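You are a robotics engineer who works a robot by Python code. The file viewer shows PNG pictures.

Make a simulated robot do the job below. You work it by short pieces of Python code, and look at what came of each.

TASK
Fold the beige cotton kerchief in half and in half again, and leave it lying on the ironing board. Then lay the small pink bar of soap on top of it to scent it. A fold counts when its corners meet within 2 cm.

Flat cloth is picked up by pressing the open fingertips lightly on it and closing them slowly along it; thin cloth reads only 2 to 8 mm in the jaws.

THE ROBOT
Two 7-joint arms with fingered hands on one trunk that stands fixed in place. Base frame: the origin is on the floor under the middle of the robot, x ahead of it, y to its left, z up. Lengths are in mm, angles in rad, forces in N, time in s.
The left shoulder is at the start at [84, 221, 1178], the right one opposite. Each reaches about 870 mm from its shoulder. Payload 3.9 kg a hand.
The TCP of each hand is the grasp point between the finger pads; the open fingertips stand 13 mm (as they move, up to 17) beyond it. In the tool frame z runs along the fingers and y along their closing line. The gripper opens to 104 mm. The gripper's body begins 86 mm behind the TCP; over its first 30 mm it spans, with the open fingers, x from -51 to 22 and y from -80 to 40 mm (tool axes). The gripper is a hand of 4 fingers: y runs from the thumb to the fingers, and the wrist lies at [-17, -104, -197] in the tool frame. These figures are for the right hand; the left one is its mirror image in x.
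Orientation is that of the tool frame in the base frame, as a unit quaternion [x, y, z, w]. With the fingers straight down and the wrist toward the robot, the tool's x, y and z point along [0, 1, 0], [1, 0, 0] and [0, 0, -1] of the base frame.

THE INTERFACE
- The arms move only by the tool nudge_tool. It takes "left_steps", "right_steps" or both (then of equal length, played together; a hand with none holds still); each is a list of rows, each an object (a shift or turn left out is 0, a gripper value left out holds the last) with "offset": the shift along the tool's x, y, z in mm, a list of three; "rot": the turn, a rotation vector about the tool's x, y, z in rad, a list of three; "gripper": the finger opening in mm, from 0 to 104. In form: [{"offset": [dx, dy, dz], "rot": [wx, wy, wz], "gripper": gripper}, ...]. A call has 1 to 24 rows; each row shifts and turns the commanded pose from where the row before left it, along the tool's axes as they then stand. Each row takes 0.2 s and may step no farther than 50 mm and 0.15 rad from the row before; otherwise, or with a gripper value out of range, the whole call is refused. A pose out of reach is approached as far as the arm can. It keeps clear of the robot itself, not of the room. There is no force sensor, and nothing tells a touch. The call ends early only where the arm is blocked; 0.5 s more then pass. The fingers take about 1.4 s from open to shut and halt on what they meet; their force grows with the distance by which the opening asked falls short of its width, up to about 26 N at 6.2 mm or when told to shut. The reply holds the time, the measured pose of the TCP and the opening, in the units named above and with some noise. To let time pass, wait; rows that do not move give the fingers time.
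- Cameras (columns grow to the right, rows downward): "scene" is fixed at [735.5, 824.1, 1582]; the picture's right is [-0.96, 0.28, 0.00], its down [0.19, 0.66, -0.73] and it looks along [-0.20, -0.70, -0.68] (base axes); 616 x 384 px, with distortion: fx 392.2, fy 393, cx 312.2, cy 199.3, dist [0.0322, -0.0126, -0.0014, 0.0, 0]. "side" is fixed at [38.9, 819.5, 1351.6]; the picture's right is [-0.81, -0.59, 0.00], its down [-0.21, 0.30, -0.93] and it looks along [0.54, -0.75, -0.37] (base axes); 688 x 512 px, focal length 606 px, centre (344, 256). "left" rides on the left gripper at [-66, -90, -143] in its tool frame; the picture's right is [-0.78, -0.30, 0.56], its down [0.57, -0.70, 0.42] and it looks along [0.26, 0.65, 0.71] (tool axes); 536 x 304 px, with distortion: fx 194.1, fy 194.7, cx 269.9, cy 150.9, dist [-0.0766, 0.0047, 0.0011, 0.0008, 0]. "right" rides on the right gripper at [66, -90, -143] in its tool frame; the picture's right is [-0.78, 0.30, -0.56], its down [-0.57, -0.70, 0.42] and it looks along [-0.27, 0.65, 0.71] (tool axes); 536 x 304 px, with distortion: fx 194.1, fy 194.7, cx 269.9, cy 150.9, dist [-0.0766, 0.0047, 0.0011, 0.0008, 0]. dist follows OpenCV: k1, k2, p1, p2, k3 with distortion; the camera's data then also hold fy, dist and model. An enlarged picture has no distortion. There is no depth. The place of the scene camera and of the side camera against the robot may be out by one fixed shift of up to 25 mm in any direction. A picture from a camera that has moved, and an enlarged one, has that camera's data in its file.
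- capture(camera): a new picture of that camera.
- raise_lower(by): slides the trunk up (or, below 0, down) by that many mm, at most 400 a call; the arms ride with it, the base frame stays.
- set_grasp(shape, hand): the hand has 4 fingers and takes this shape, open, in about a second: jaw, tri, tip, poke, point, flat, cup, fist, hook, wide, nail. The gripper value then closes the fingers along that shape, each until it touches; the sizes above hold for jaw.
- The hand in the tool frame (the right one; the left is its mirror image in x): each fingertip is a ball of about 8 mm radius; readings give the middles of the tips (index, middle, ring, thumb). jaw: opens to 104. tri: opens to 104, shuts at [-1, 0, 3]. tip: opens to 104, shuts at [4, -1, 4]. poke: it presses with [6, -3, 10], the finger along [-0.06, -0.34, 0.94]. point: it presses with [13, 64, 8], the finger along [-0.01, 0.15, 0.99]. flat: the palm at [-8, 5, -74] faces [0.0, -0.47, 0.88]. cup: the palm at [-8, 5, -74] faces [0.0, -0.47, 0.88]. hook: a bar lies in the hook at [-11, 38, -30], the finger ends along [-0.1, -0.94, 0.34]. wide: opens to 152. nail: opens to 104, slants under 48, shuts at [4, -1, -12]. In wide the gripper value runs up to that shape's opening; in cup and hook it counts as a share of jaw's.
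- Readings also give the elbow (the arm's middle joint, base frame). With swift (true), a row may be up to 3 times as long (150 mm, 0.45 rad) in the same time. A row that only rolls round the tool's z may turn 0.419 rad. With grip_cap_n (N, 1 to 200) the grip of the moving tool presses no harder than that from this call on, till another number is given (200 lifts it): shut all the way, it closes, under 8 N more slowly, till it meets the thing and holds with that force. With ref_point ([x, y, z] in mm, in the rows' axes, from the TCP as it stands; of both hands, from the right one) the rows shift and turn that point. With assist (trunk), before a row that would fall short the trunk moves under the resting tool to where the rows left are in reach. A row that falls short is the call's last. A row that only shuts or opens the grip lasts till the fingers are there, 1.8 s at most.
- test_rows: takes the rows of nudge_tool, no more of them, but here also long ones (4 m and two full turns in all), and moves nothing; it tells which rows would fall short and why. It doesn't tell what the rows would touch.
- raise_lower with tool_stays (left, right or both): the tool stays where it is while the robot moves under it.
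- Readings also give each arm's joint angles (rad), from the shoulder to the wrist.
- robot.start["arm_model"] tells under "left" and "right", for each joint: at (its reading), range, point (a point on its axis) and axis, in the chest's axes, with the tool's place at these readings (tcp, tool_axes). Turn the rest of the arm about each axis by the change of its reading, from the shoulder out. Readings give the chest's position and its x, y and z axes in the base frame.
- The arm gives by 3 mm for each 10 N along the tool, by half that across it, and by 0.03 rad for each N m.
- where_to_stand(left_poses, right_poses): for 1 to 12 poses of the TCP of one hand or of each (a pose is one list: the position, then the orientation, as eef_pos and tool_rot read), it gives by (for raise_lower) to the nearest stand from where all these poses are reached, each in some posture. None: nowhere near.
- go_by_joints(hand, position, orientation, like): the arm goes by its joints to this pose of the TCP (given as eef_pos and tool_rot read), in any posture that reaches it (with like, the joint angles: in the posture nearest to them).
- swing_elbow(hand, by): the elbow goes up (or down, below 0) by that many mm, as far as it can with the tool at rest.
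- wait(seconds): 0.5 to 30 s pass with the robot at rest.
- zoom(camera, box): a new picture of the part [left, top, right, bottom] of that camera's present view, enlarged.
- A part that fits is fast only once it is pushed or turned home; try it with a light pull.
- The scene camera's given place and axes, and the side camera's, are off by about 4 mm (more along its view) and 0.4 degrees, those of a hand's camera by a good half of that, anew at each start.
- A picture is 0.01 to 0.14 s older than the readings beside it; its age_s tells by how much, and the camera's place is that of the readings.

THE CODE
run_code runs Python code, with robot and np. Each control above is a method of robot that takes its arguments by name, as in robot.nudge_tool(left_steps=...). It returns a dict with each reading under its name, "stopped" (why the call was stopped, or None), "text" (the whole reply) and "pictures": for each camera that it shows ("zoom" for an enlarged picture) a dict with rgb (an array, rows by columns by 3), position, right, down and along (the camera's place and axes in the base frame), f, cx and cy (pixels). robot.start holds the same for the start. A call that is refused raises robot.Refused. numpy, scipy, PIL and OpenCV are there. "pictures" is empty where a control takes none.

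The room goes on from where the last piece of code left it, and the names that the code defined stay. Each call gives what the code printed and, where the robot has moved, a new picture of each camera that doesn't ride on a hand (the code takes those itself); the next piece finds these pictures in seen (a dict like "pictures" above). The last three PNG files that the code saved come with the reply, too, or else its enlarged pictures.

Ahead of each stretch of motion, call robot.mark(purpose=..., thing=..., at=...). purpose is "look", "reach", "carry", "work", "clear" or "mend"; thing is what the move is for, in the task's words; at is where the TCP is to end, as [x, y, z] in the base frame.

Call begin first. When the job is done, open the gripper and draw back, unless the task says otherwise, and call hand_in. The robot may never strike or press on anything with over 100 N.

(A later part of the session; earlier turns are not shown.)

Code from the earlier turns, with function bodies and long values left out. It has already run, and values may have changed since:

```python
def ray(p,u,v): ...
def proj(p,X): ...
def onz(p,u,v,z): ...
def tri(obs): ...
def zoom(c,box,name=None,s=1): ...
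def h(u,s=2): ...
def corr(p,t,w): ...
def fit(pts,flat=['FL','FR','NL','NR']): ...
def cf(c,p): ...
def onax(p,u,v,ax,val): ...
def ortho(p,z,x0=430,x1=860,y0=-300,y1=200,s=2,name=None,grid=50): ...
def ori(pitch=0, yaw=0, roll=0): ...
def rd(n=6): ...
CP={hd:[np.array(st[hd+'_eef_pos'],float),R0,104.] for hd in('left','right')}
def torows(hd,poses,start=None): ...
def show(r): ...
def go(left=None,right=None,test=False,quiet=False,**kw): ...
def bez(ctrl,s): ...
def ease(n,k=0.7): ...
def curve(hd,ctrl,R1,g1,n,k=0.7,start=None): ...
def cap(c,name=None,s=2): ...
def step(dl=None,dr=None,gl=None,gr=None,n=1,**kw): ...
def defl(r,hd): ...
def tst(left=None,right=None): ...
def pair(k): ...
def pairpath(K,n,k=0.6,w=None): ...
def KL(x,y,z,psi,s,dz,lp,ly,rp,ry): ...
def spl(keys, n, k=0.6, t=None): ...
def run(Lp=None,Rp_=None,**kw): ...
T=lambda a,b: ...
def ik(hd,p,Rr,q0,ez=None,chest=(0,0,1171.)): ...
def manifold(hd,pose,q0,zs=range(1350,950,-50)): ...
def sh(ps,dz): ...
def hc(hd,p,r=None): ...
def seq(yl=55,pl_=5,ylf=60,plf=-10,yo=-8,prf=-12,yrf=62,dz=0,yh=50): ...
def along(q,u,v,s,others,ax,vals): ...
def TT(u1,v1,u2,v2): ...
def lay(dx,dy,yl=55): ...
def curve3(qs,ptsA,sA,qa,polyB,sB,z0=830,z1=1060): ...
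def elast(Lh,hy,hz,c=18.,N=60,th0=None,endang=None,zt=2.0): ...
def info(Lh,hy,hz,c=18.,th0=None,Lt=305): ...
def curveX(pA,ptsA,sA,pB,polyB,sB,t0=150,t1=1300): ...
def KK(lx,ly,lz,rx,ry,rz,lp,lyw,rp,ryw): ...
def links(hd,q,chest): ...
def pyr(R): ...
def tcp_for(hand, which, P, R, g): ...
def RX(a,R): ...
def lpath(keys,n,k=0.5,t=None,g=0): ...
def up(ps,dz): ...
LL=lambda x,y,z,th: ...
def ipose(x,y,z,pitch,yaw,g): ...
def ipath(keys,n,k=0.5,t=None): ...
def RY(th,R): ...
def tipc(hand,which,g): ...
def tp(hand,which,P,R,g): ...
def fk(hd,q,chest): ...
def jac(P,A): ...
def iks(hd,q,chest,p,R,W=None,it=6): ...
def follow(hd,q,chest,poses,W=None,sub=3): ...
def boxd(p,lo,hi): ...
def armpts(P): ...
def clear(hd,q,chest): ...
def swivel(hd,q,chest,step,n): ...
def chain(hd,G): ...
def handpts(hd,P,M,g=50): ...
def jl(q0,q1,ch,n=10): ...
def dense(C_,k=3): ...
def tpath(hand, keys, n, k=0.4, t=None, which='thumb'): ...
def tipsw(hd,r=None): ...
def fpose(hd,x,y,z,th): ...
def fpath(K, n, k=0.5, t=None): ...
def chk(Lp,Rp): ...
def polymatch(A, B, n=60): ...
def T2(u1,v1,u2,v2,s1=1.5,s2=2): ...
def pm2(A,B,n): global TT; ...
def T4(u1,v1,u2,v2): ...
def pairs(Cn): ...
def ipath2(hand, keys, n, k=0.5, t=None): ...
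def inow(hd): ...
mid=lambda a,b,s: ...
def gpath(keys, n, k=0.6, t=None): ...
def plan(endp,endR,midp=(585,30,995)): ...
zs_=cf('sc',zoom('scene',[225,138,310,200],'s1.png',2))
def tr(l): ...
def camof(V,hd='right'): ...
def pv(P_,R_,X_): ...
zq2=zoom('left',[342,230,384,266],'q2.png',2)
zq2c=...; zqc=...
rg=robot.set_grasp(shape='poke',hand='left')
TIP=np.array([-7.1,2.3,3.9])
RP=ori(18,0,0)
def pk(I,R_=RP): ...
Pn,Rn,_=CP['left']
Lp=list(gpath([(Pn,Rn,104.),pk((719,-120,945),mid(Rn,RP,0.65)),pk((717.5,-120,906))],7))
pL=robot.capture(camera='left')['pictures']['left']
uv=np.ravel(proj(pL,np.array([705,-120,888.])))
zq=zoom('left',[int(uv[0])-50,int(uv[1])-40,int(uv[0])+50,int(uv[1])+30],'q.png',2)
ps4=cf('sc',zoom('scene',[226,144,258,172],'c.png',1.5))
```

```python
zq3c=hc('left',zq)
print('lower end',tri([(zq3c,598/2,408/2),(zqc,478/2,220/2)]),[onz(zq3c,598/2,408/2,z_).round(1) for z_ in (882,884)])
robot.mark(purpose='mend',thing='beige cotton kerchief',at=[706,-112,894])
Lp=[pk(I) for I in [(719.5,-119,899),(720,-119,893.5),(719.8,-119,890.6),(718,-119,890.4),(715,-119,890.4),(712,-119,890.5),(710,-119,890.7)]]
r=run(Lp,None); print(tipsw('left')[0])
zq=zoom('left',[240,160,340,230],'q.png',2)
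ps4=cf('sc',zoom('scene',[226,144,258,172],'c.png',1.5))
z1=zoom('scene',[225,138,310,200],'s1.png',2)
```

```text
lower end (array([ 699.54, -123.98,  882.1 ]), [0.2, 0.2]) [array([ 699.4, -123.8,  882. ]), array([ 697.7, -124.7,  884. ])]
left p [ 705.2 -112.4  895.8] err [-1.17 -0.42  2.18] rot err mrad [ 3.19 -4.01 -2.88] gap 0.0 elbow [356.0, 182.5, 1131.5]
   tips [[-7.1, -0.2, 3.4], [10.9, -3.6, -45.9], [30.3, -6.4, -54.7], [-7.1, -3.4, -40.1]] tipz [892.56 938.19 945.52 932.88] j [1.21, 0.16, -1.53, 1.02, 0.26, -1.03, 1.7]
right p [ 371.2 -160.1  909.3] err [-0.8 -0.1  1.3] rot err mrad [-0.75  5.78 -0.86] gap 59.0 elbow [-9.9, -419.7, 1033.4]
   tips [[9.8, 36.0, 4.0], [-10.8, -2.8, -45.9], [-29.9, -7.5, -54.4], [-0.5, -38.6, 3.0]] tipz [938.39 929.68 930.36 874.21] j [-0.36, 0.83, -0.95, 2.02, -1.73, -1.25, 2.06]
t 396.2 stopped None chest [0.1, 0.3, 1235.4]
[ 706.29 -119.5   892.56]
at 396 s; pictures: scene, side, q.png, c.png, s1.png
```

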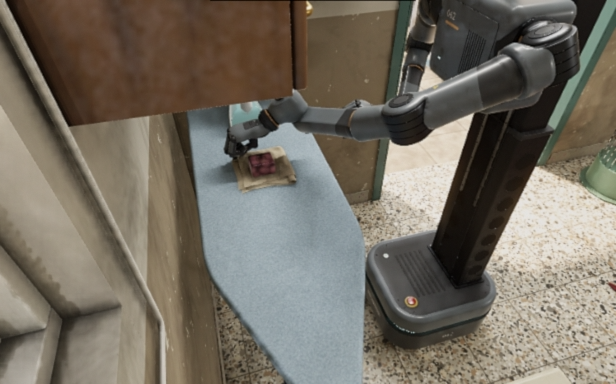

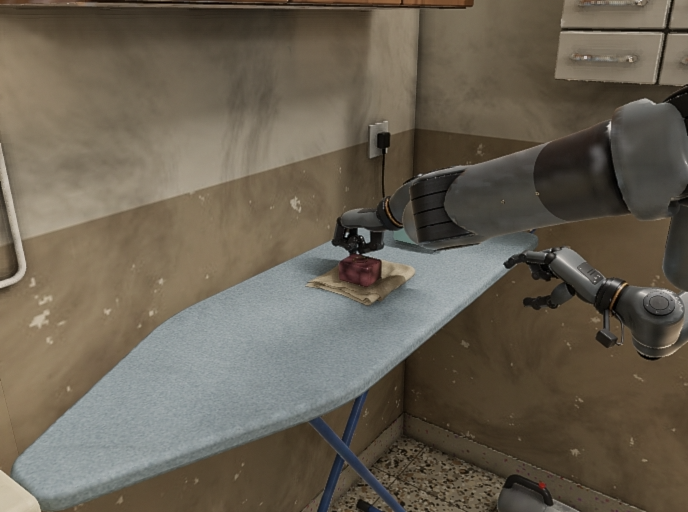

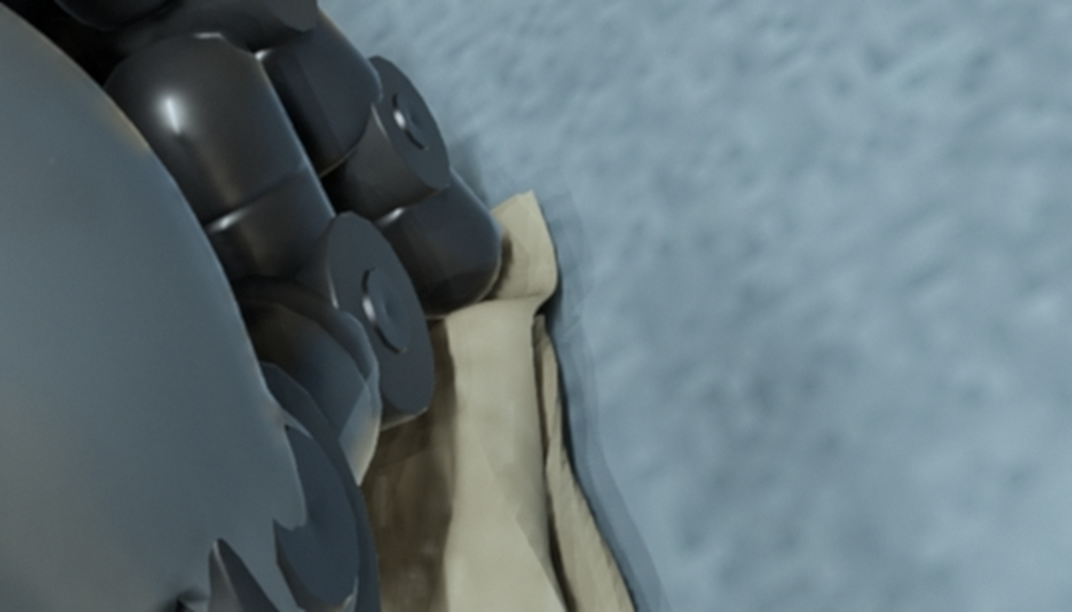

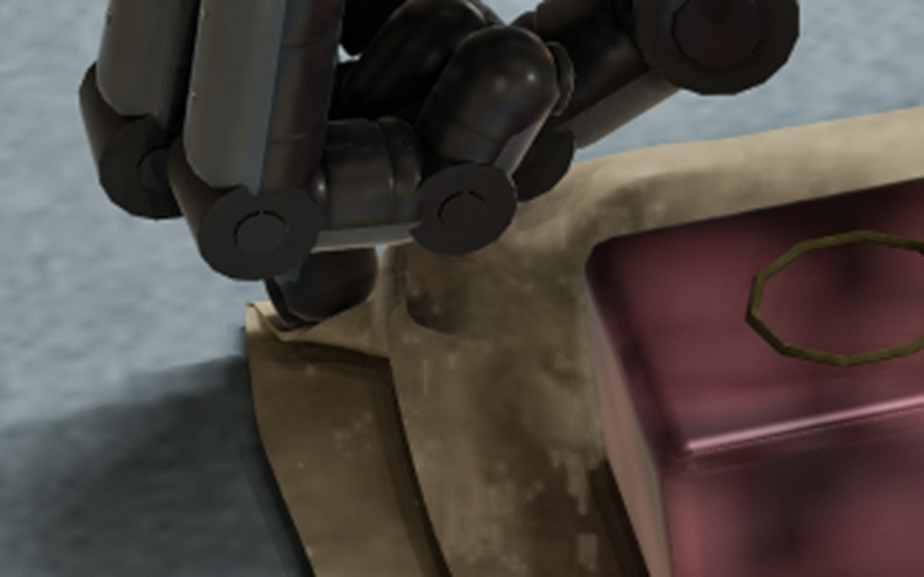

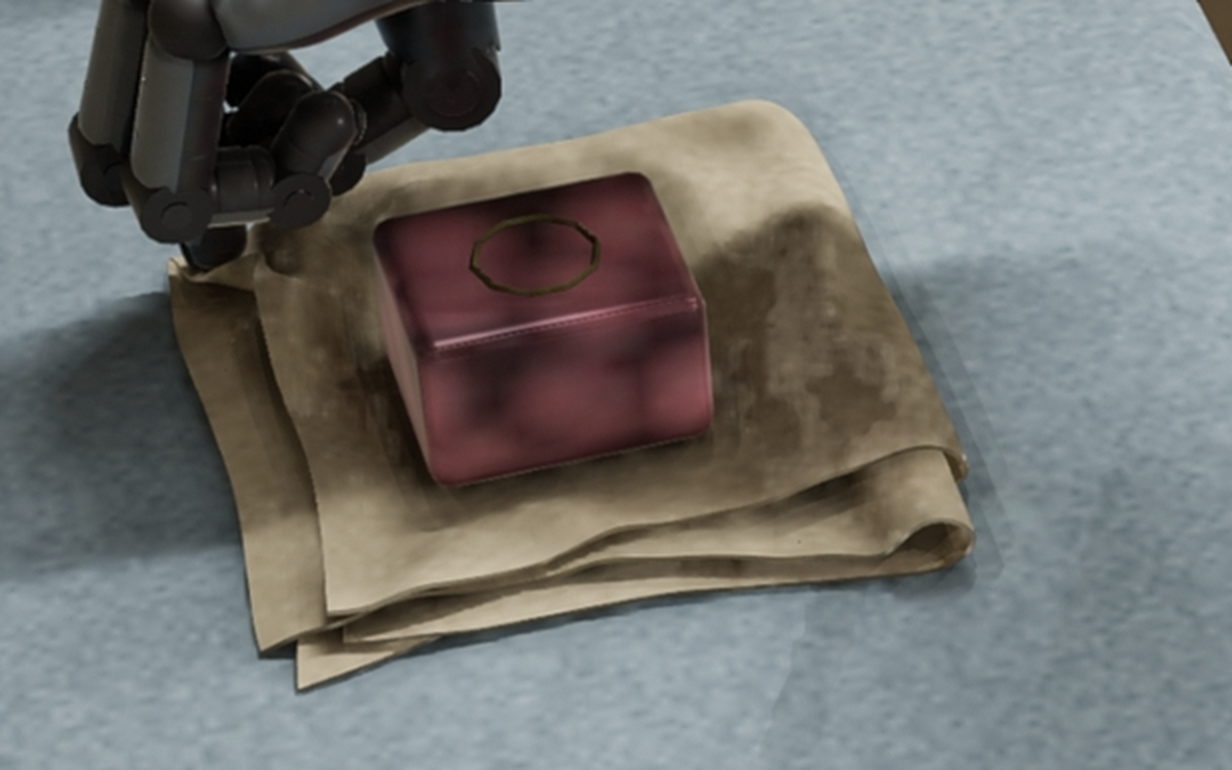

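```python
zq4c=hc('left',zq)
print('upper',tri([(zq4c,532/2,190/2),(ps4,247/1.5,302/1.5)]))
print([onz(zq4c,532/2,190/2,z_).round(1) for z_ in (883,885,887)])
print('lower',[onz(zq4c,542/2,315/2,z_).round(1) for z_ in (882,884)])
zq5=zoom('left',[272,172,308,204],'q2.png',2)
ps5=cf('sc',zoom('scene',[232,152,248,165],'c2.png',2))
```

```text
upper (array([ 715.98, -127.6 ,  882.2 ]), [0.6, 0.6])
[array([ 715.9, -128.1,  883. ]), array([ 713.6, -129. ,  885. ]), array([ 711.3, -129.9,  887. ])]
lower [array([ 699.1, -125.1,  882. ]), array([ 697.1, -126.1,  884. ])]
at 396 s; pictures: q2.png, c2.png
```

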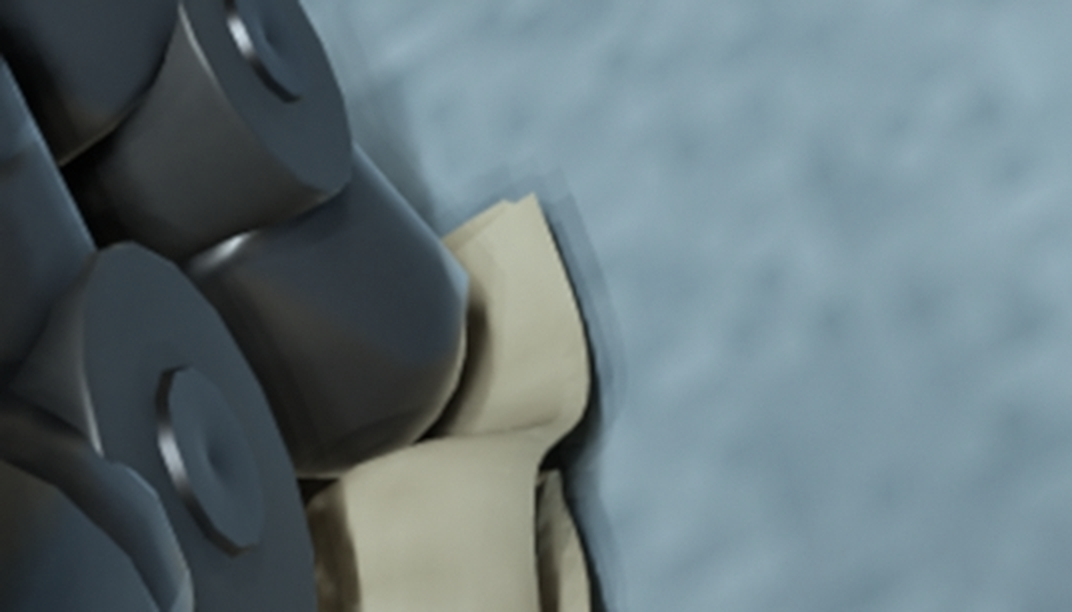

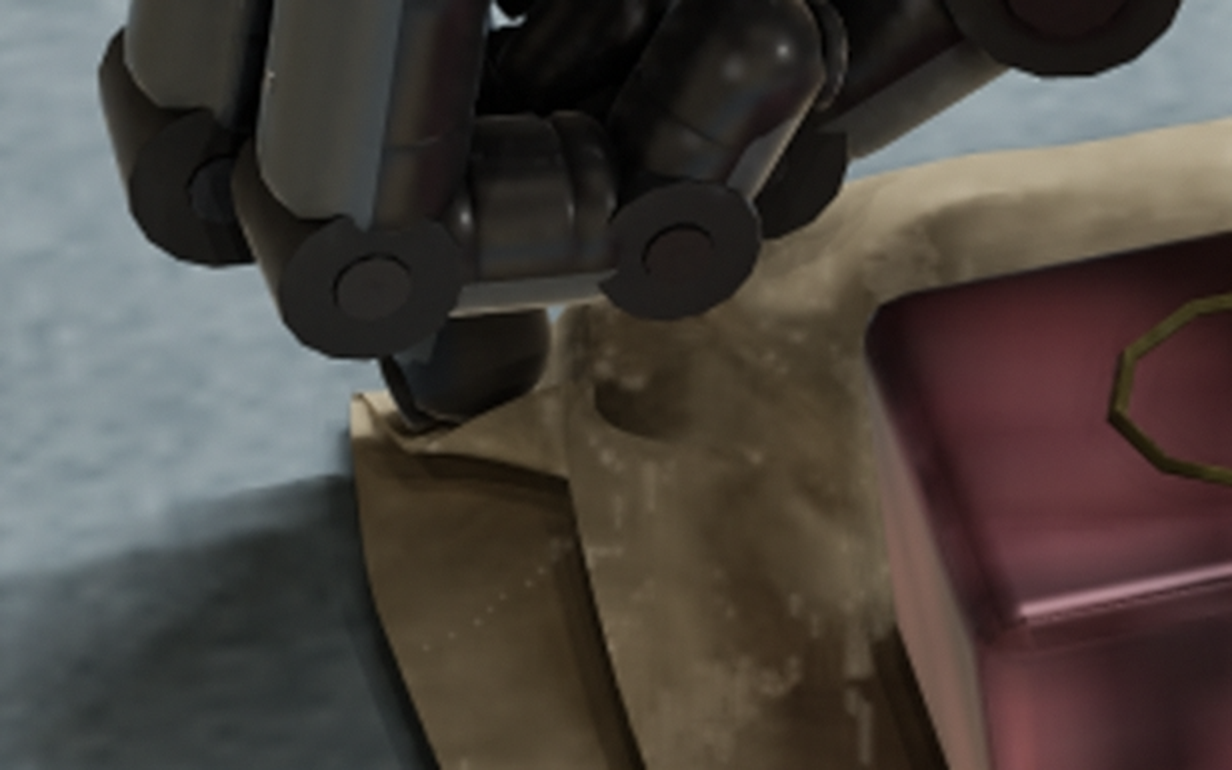

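```python
robot.mark(purpose='mend',thing='beige cotton kerchief',at=[706,-112,915])
Lp=[pk(I) for I in [(709,-119.5,888.8),(708,-120,888.2),(708,-120,888.2),(708,-120,891),(708,-120,896),(708,-120,904),(708,-120,912)]]
r=run(Lp,None); print(tipsw('left')[0])
zq=zoom('left',[250,165,350,235],'q.png',2)
ps4=cf('sc',zoom('scene',[226,144,258,172],'c.png',1.5))
z1=zoom('scene',[225,138,310,200],'s1.png',2)
```

```text
left p [ 703.2 -115.3  915.6] err [-1.17 -2.32  0.68] rot err mrad [ 0.79 -1.27 -6.13] gap 0.0 elbow [357.7, 188.1, 1142.0]
   tips [[-7.1, -0.2, 3.4], [10.9, -3.6, -45.9], [30.3, -6.4, -54.7], [-7.1, -3.4, -40.1]] tipz [912.38 958.01 965.31 952.74] j [1.22, 0.19, -1.49, 1.09, 0.28, -1.08, 1.67]
right p [ 371.2 -160.   909.4] err [-0.8  0.   1.4] rot err mrad [-0.75  5.78 -0.86] gap 59.0 elbow [-9.9, -419.7, 1033.4]
   tips [[9.8, 36.0, 4.0], [-10.8, -2.8, -45.9], [-29.9, -7.5, -54.4], [-0.5, -38.6, 3.0]] tipz [938.49 929.78 930.46 874.31] j [-0.36, 0.83, -0.95, 2.02, -1.73, -1.25, 2.06]
t 398.0 stopped None chest [0.0, 0.4, 1235.4]
[ 704.26 -122.41  912.38]
at 398 s; pictures: scene, side, q.png, c.png, s1.png
```

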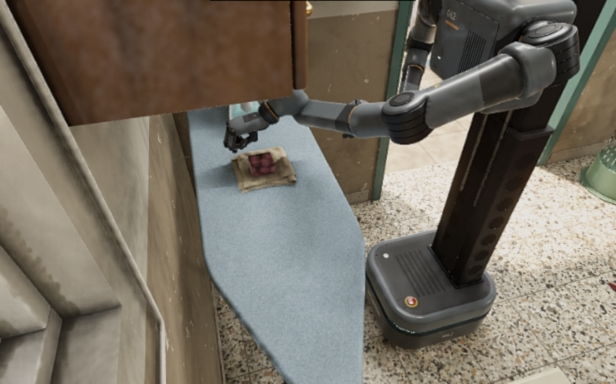

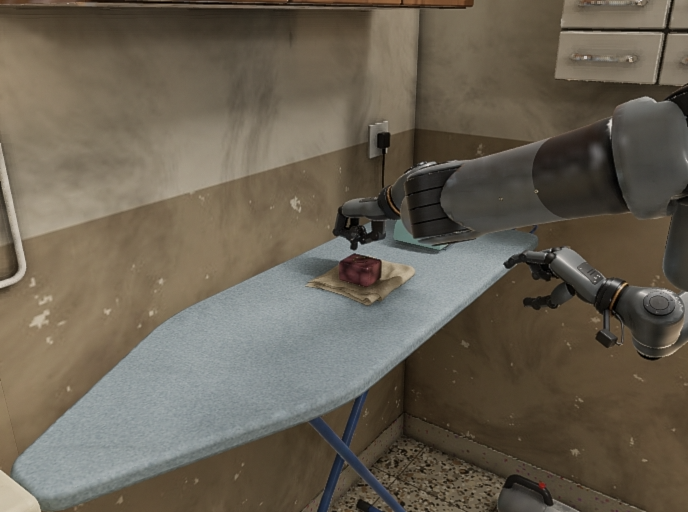

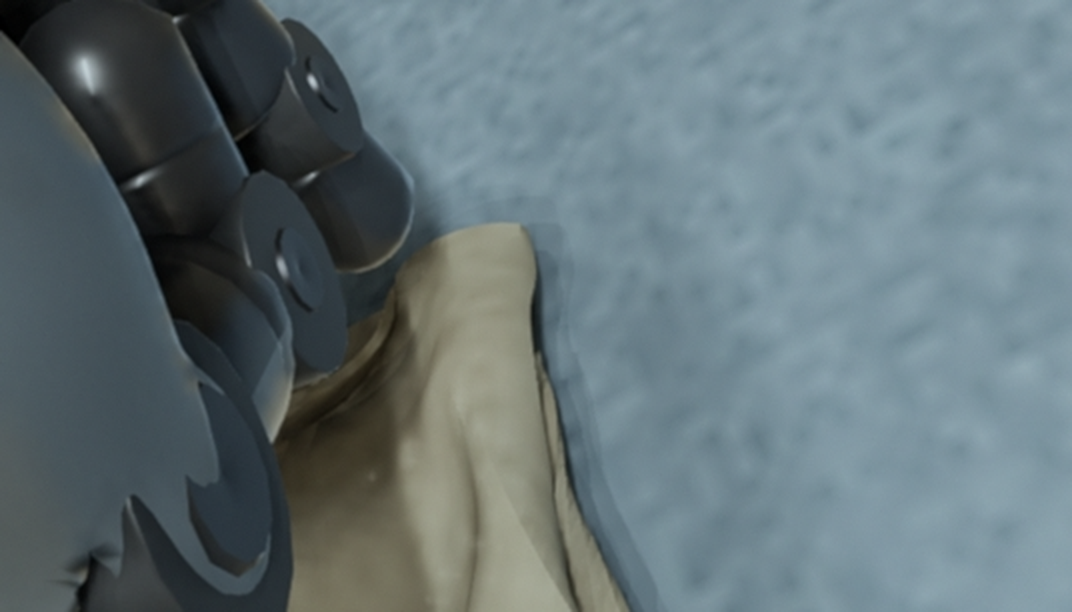

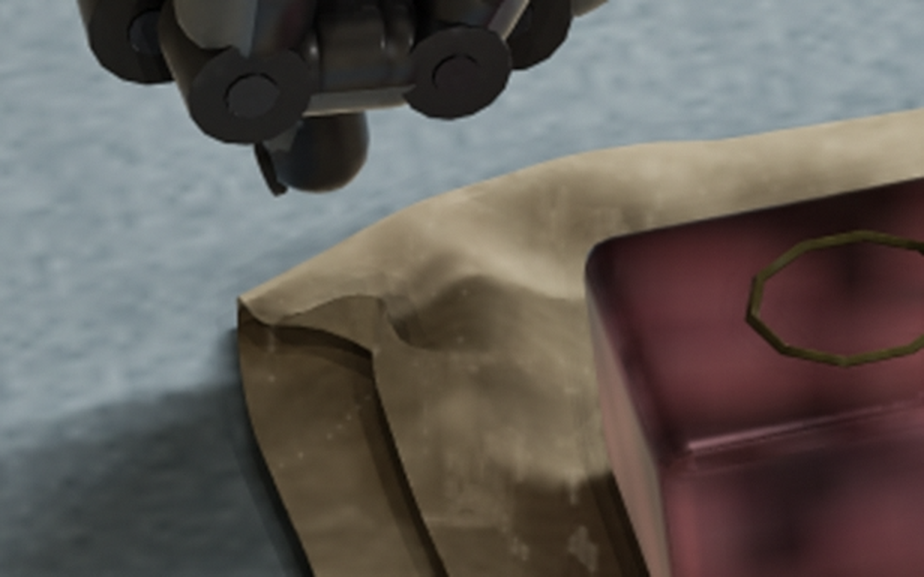

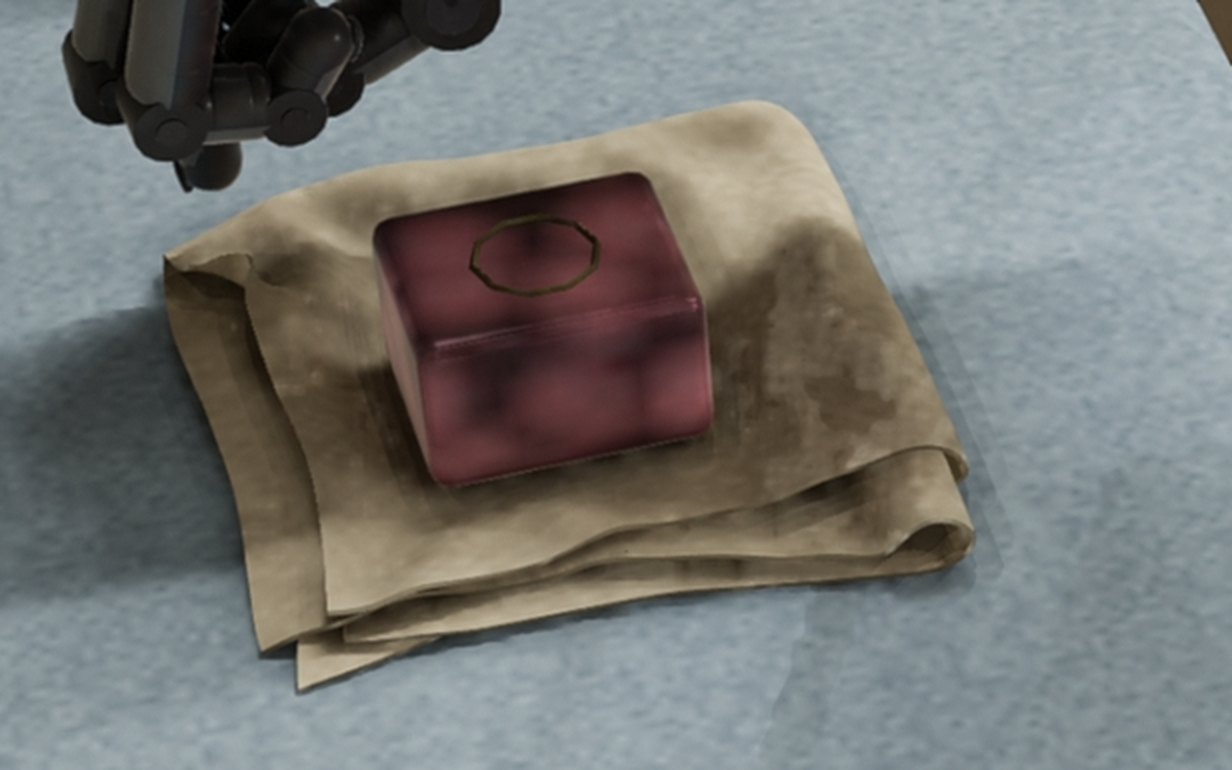

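```python
zq6=zoom('left',[280,180,316,214],'q2.png',2); zq6c=hc('left',zq6); zq5c=hc('left',zq)
ps5=cf('sc',zoom('scene',[232,152,248,165],'c2.png',2))
for uv in [(524,226),(500,223),(470,228),(440,238)]:
    print(uv,tri([(zq5c,uv[0]/2,uv[1]/2),(ps4,239/1.5,298/1.5)]))
print('top edge',tri([(zq5c,440/2,238/2),(ps4,258/1.5,318/1.5)]),tri([(zq5c,470/2,228/2),(ps4,250/1.5,311/1.5)]))
print('lower',[onz(zq5c,538/2,352/2,z_).round(1) for z_ in (882,884)])
```

```text
(524, 226) (array([ 716.52, -127.13,  882.85]), [0.1, 0.1])
(500, 223) (array([ 716.8 , -124.87,  884.74]), [0.2, 0.2])
(470, 228) (array([ 716.77, -121.75,  886.87]), [0.0, 0.0])
(440, 238) (array([ 716.52, -118.47,  888.86]), [0.5, 0.5])
top edge (array([ 715.8 , -117.41,  887.27]), [1.4, 1.4]) (array([ 716.42, -121.07,  885.81]), [1.2, 1.2])
lower [array([ 699., -124.,  882.]), array([ 697.2, -124.8,  884. ])]
at 398 s; pictures: q2.png, c2.png
```

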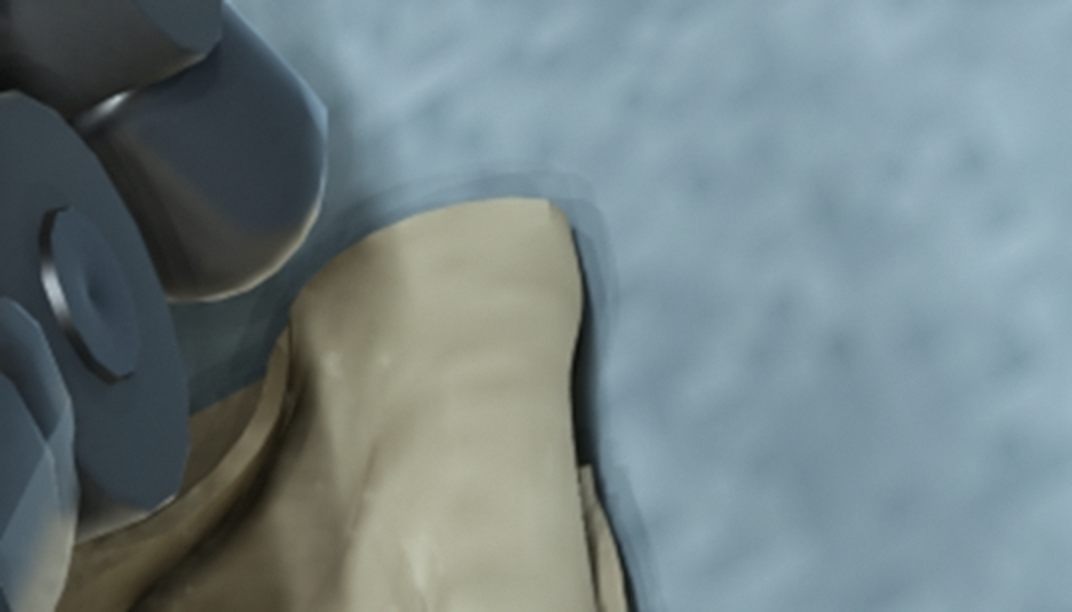

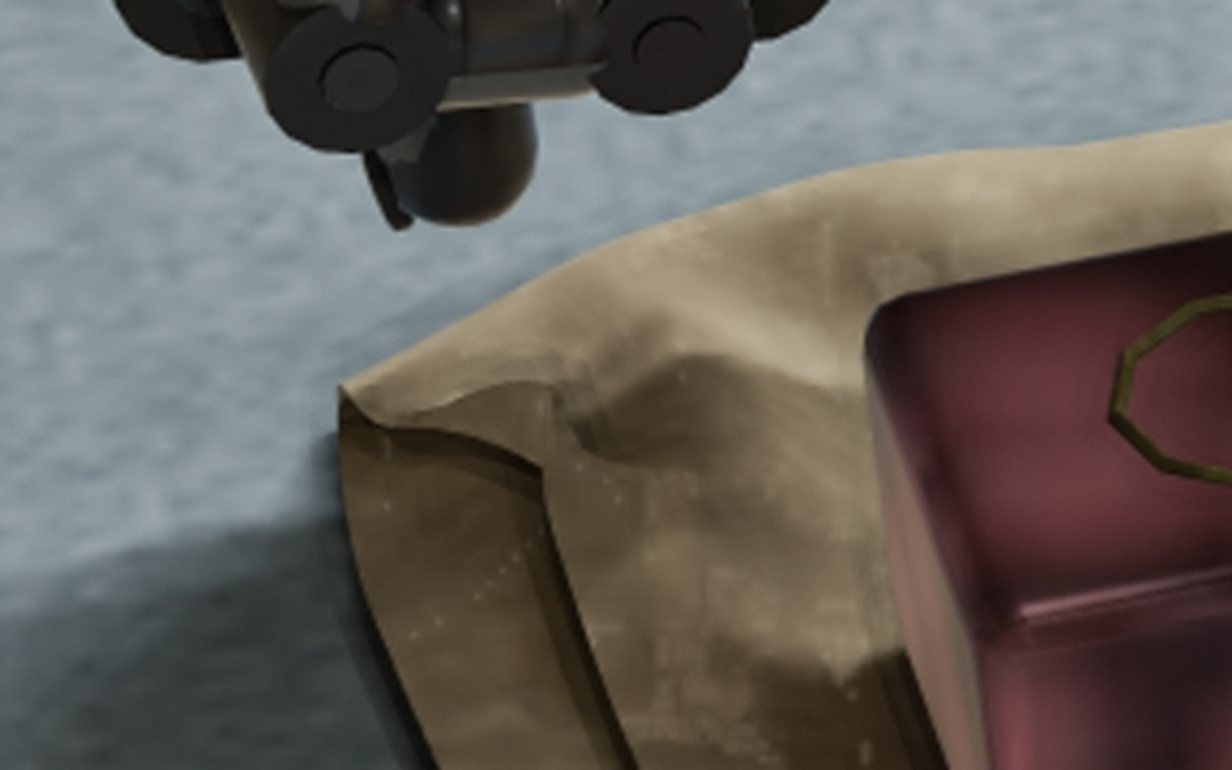

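```python
robot.mark(purpose='reach',thing='small pink bar of soap',at=[642,-48,913])
Pn,Rn,_=CP['left']; GP=ori(0,2)
Lp=list(gpath([(Pn,Rn,104.),(np.array([698,-108,950.]),mid(Rn,GP,0.25),104.),(np.array([668,-76,972.]),mid(Rn,GP,0.7),104.),(np.array([642,-48.5,972.]),GP,104.)],7))
for p,R,g in Lp: print(p.round(),(p+R.apply(TIP)).round(),(p+R.apply([0,-50,-55])).round())
chk(Lp,None)
r=run(Lp,None)
rg=robot.set_grasp(shape='tri',hand='left')
print(rg['left_fingertips'],rg['left_finger_gap'])
z1=zoom('scene',[225,118,310,200],'s1.png',1.5)
z2=zoom('side',[295,200,425,315],'s2.png',1.5)
```

```text
[ 704. -112.  928.] [ 707. -119.  925.] [ 640. -114.  966.]
[ 700. -110.  945.] [ 703. -117.  942.] [ 638. -112.  986.]
[ 692. -102.  959.] [ 695. -109.  956.] [ 632. -104. 1003.]
[677. -85. 970.] [680. -92. 966.] [ 620.  -88. 1018.]
[662. -70. 972.] [665. -77. 968.] [ 608.  -73. 1023.]
[650. -57. 972.] [653. -64. 968.] [ 599.  -60. 1026.]
[642. -48. 972.] [645. -55. 968.] [ 592.  -52. 1027.]
left {'cup': 435, 'cab': 186, 'brd': 173, 'cam': 159} lim 0.6 E [364.0, 267.0, 1168.0] [ 1.22  0.47 -1.28  1.54  0.65 -1.37  1.44]
left p [640.3 -49.5 971.8] err [-1.7 -1.  -0.2] rot err mrad [ 1.46 -1.36 -4.77] gap 0.0 elbow [364.3, 269.1, 1168.2]
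   tips [[-7.1, -0.2, 3.4], [10.9, -3.6, -45.9], [30.3, -6.4, -54.7], [-7.1, -3.4, -40.1]] tipz [ 968.39 1017.71 1026.53 1011.89] j [1.23, 0.48, -1.29, 1.55, 0.66, -1.37, 1.45]
right p [ 371.2 -160.1  909.3] err [-0.8 -0.1  1.3] rot err mrad [-0.75  5.78 -0.86] gap 59.0 elbow [-9.9, -419.7, 1033.4]
   tips [[9.8, 36.0, 4.0], [-10.8, -2.8, -45.9], [-29.9, -7.5, -54.4], [-0.5, -38.6, 3.0]] tipz [938.39 929.68 930.36 874.21] j [-0.36, 0.83, -0.95, 2.02, -1.73, -1.25, 2.06]
t 400.5 stopped None chest [0.1, 0.2, 1235.6]
[[-12.1, 52.9, 5.0], [11.3, 53.1, 4.6], [30.3, -6.4, -54.7], [0.6, -57.2, 2.4]] 92.9
at 402 s; pictures: scene, side, s1.png, s2.png
```

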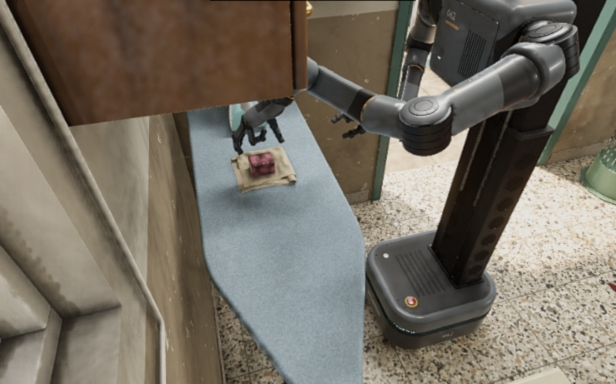

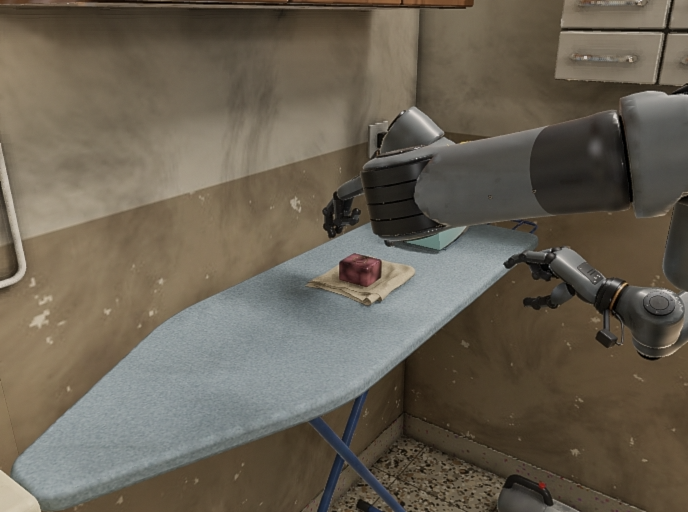

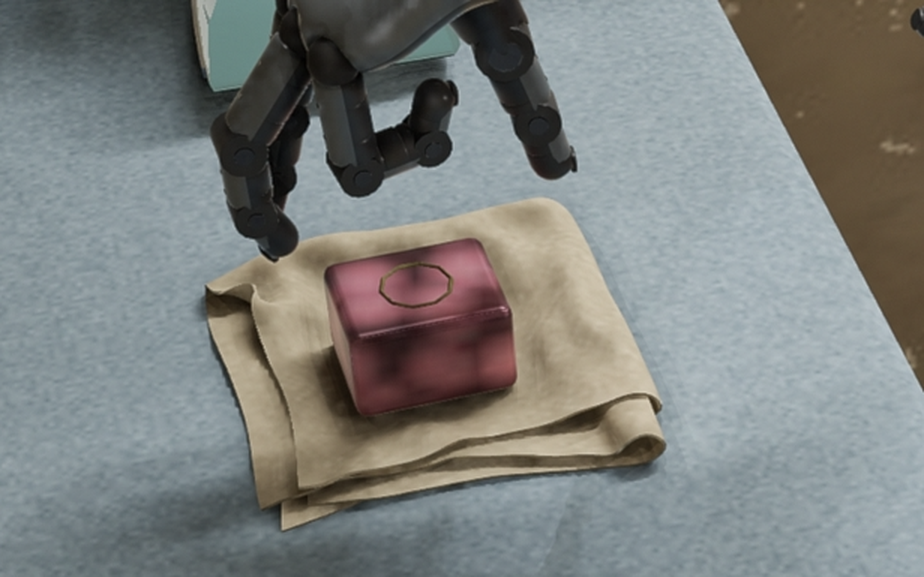

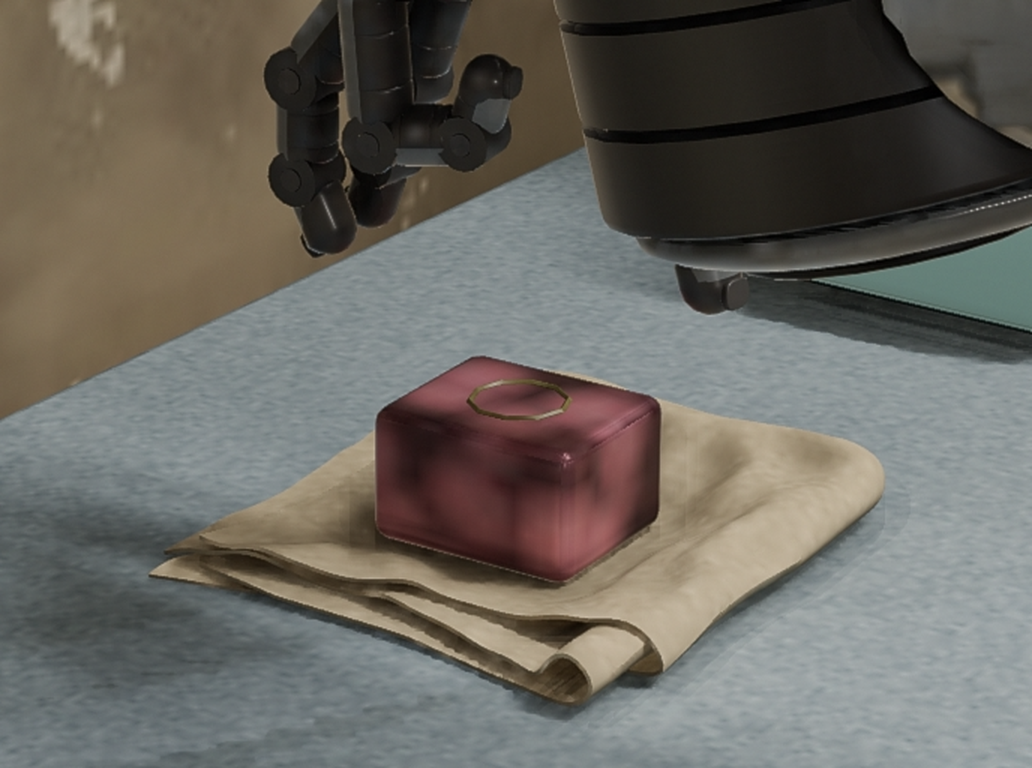

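```python
Lp=[(np.array([642.2,y_,z_]),GP,g_) for y_,z_,g_ in [(-47.5,962,92),(-46.5,946,88),(-46,931,86),(-46,920,86),(-46,914,86),(-46,912,86)]]
r=run(Lp,None); print(tipsw('left'))
z1=zoom('scene',[225,138,310,200],'s1.png',2)
z2=zoom('side',[295,220,425,315],'s2.png',1.5)
```

```text
left p [640.7 -46.7 912.5] err [-1.5 -0.7  0.5] rot err mrad [ 1.46 -1.36 -4.77] gap 88.2 elbow [353.9, 265.7, 1140.8]
   tips [[-10.5, 47.0, 6.2], [11.0, 51.1, 4.1], [30.3, -6.4, -54.7], [0.3, -50.7, 2.9]] tipz [906.35 908.49 967.23 909.53] j [1.15, 0.44, -1.34, 1.47, 0.57, -1.28, 1.48]
right p [ 371.2 -160.   909.3] err [-0.8  0.   1.3] rot err mrad [-0.75  5.78 -0.86] gap 59.0 elbow [-9.9, -419.7, 1033.4]
   tips [[9.8, 36.0, 4.0], [-10.8, -2.8, -45.9], [-29.9, -7.5, -54.4], [-0.5, -38.6, 3.0]] tipz [938.39 929.68 930.36 874.21] j [-0.36, 0.83, -0.95, 2.02, -1.73, -1.25, 2.06]
t 403.2 stopped None chest [0.1, 0.3, 1235.6]
[[688.29 -54.11 906.35]
 [690.98 -32.4  908.49]
 [632.27 -16.96 967.23]
 [590.09 -49.69 909.53]]
at 403 s; pictures: scene, side, s1.png, s2.png
```

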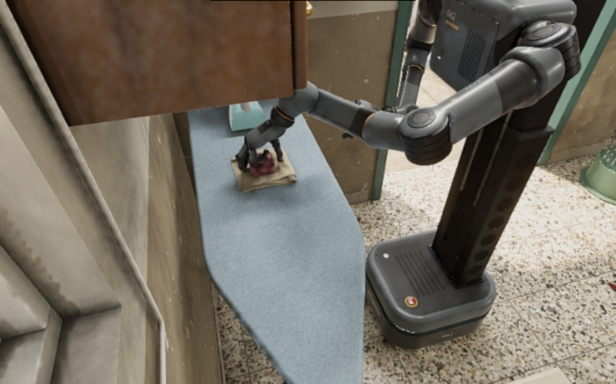

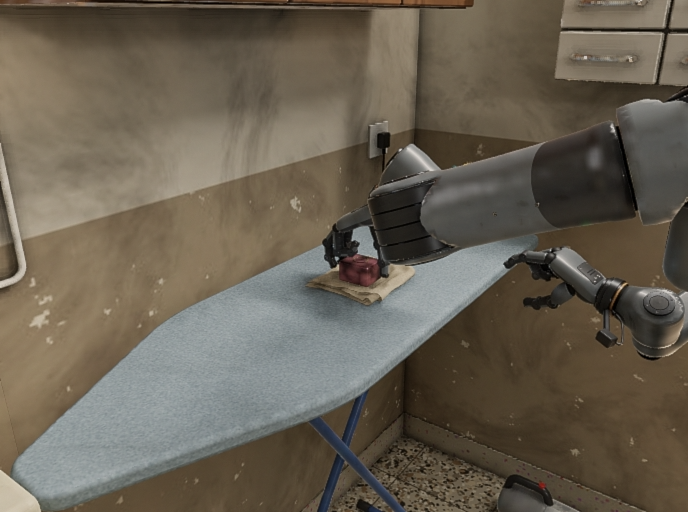

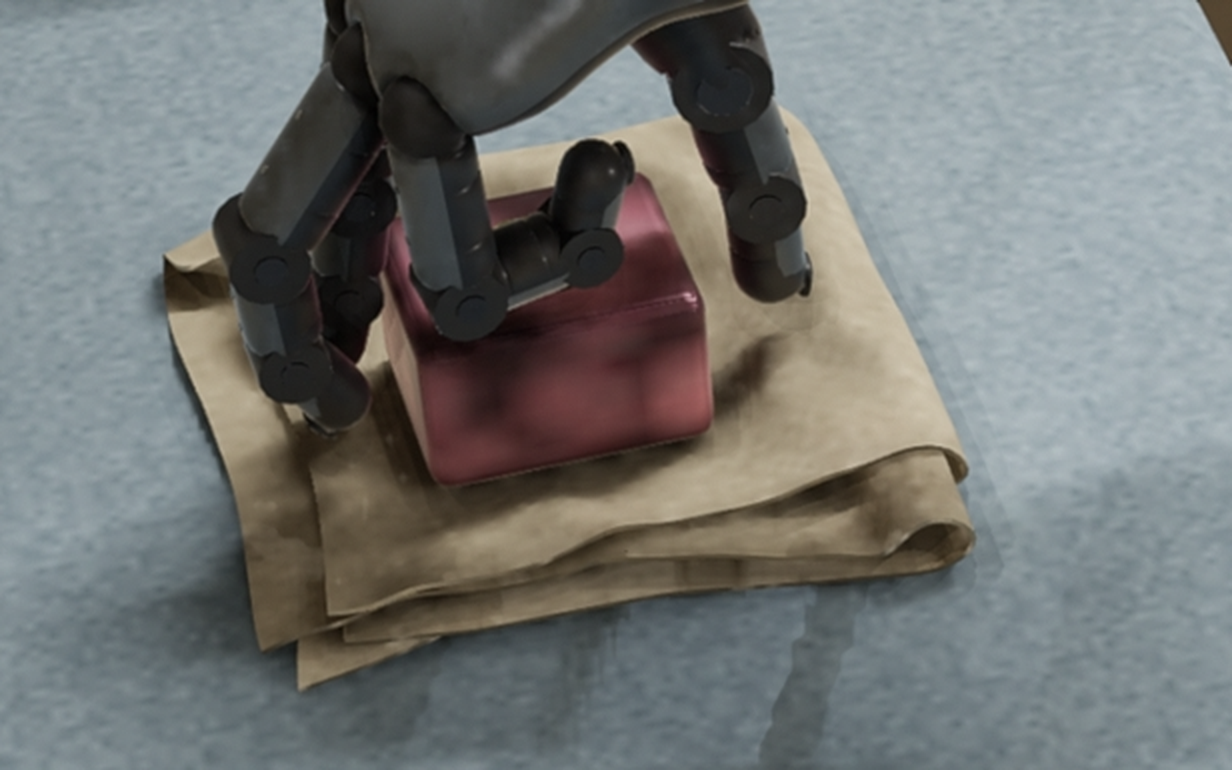

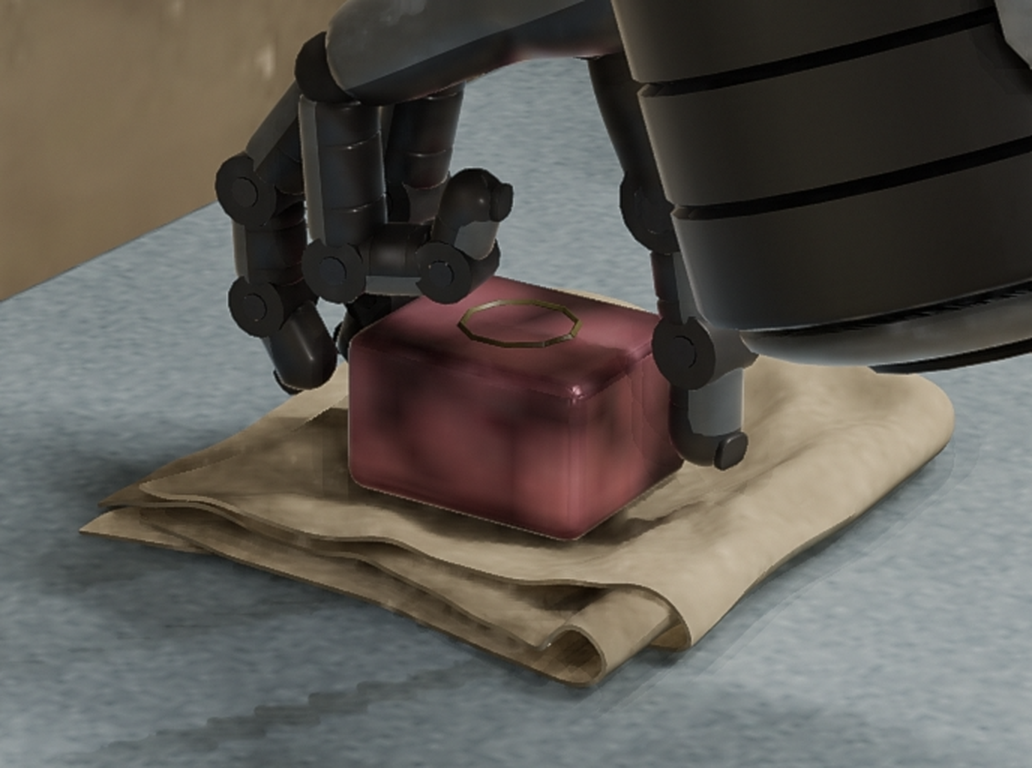

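```python
Pg=CP['left'][0].copy()
r=run([(Pg,GP,74.),(Pg,GP,0.)],None,grip_cap_n=10); print(tipsw('left'))
z1=zoom('scene',[225,138,310,200],'s1.png',2)
z2=zoom('side',[295,220,425,315],'s2.png',1.5)
```

```text
left p [640.7 -46.7 912.5] err [-1.5 -0.7  0.5] rot err mrad [ 1.46 -1.36 -4.77] gap 59.8 elbow [353.9, 265.7, 1140.8]
   tips [[-10.1, 39.0, 3.6], [11.2, 39.7, 3.3], [30.3, -6.9, -55.0], [-0.1, -37.9, 3.4]] tipz [908.94 909.27 967.53 909.04] j [1.15, 0.44, -1.34, 1.47, 0.57, -1.28, 1.48]
right p [ 371.2 -160.1  909.3] err [-0.8 -0.1  1.3] rot err mrad [-0.75  5.78 -0.86] gap 59.0 elbow [-9.9, -419.7, 1033.4]
   tips [[9.8, 36.0, 4.0], [-10.8, -2.8, -45.9], [-29.9, -7.5, -54.4], [-0.5, -38.6, 3.0]] tipz [938.39 929.68 930.36 874.21] j [-0.36, 0.83, -0.95, 2.02, -1.73, -1.25, 2.06]
t 405.1 stopped None chest [0.1, 0.2, 1235.6]
[[680.28 -54.24 908.94]
 [679.59 -32.94 909.27]
 [631.77 -16.99 967.53]
 [602.89 -49.26 909.04]]
at 405 s; pictures: scene, side, s1.png, s2.png
```

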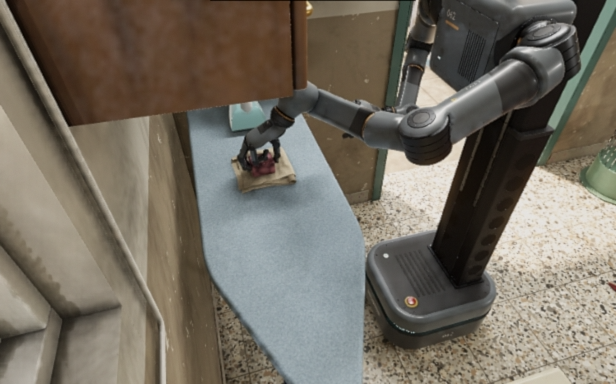

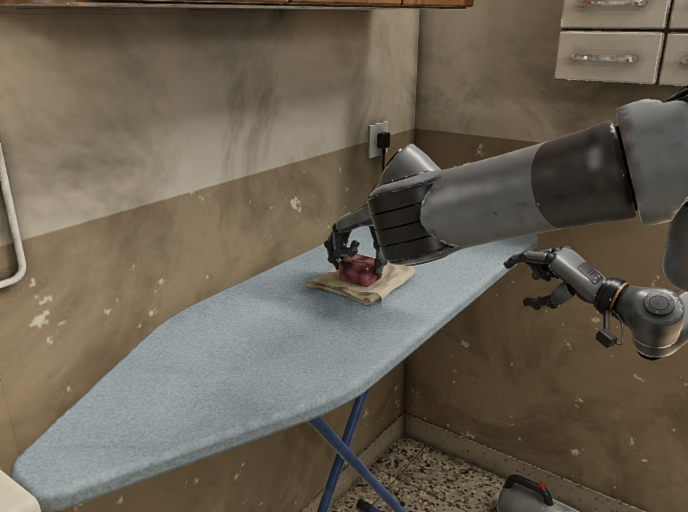

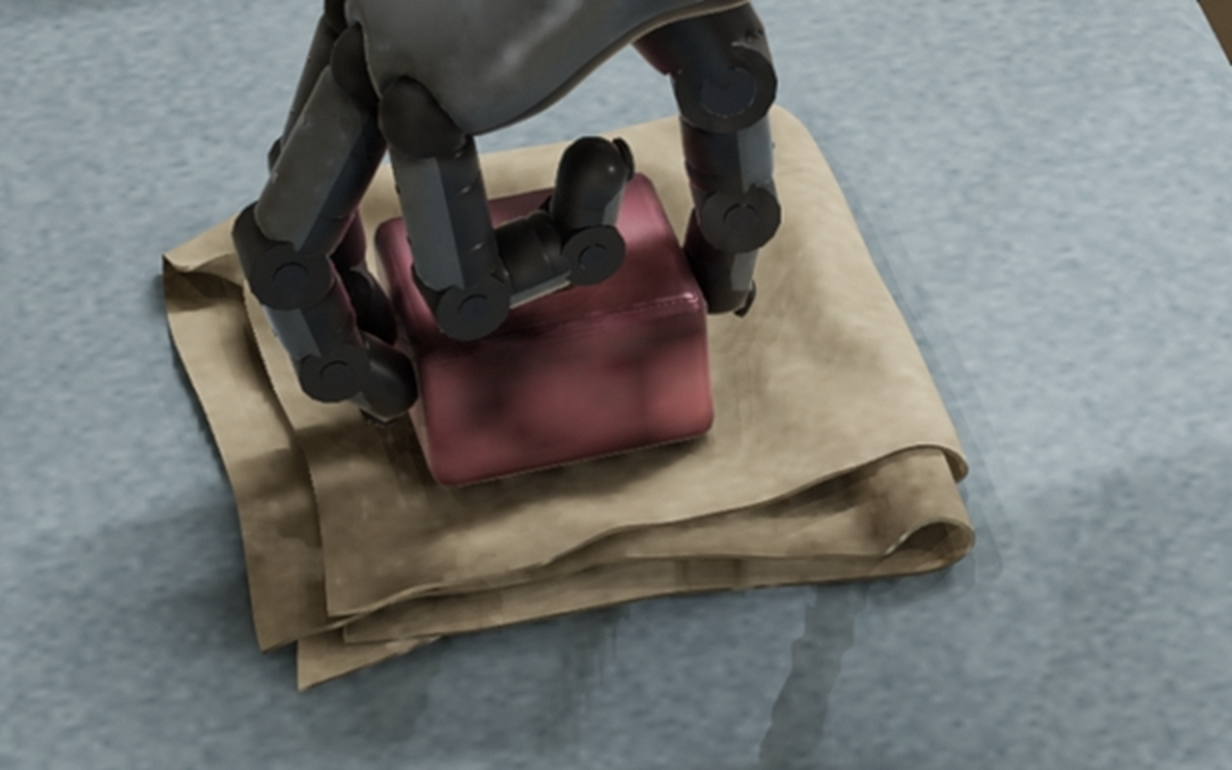

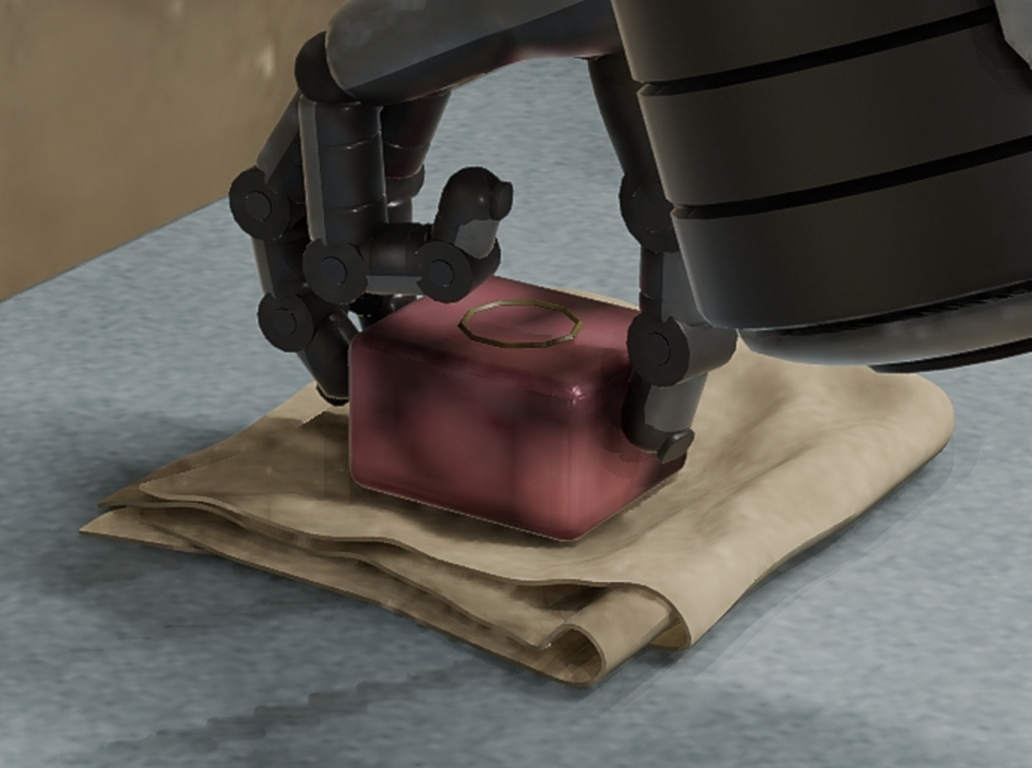

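```python
robot.mark(purpose='mend',thing='small pink bar of soap',at=[642,-46,962])
r=run([(Pg+np.array([0,0,dz]),GP,0.) for dz in (4,12,26,40,50)],None)
pa4=cf('sd',zoom('side',[298,268,343,302],'a.png',1.5))
ps4=cf('sc',zoom('scene',[234,178,258,198],'b.png',1.5))
z1=zoom('scene',[225,138,310,200],'s1.png',2)
```

```text
left p [641.1 -44.3 963.2] err [-1.1  1.7  1.2] rot err mrad [ 1.46 -1.36 -4.77] gap 58.7 elbow [361.2, 271.2, 1162.9]
   tips [[-10.1, 39.0, 3.6], [10.7, 38.8, 4.6], [29.5, -5.0, -64.0], [-0.1, -37.9, 3.4]] tipz [ 959.64  958.67 1027.23  959.74] j [1.21, 0.48, -1.29, 1.54, 0.64, -1.36, 1.45]
right p [ 371.4 -160.1  909.2] err [-0.6 -0.1  1.2] rot err mrad [-0.75  5.78 -0.86] gap 59.0 elbow [-9.9, -419.7, 1033.4]
   tips [[9.8, 36.0, 4.0], [-10.8, -2.8, -45.9], [-29.9, -7.5, -54.4], [-0.5, -38.6, 3.0]] tipz [938.29 929.58 930.26 874.11] j [-0.36, 0.83, -0.95, 2.02, -1.73, -1.25, 2.06]
t 406.7 stopped None chest [0.4, 0.3, 1235.2]
at 407 s; pictures: scene, side, a.png, b.png, s1.png
```

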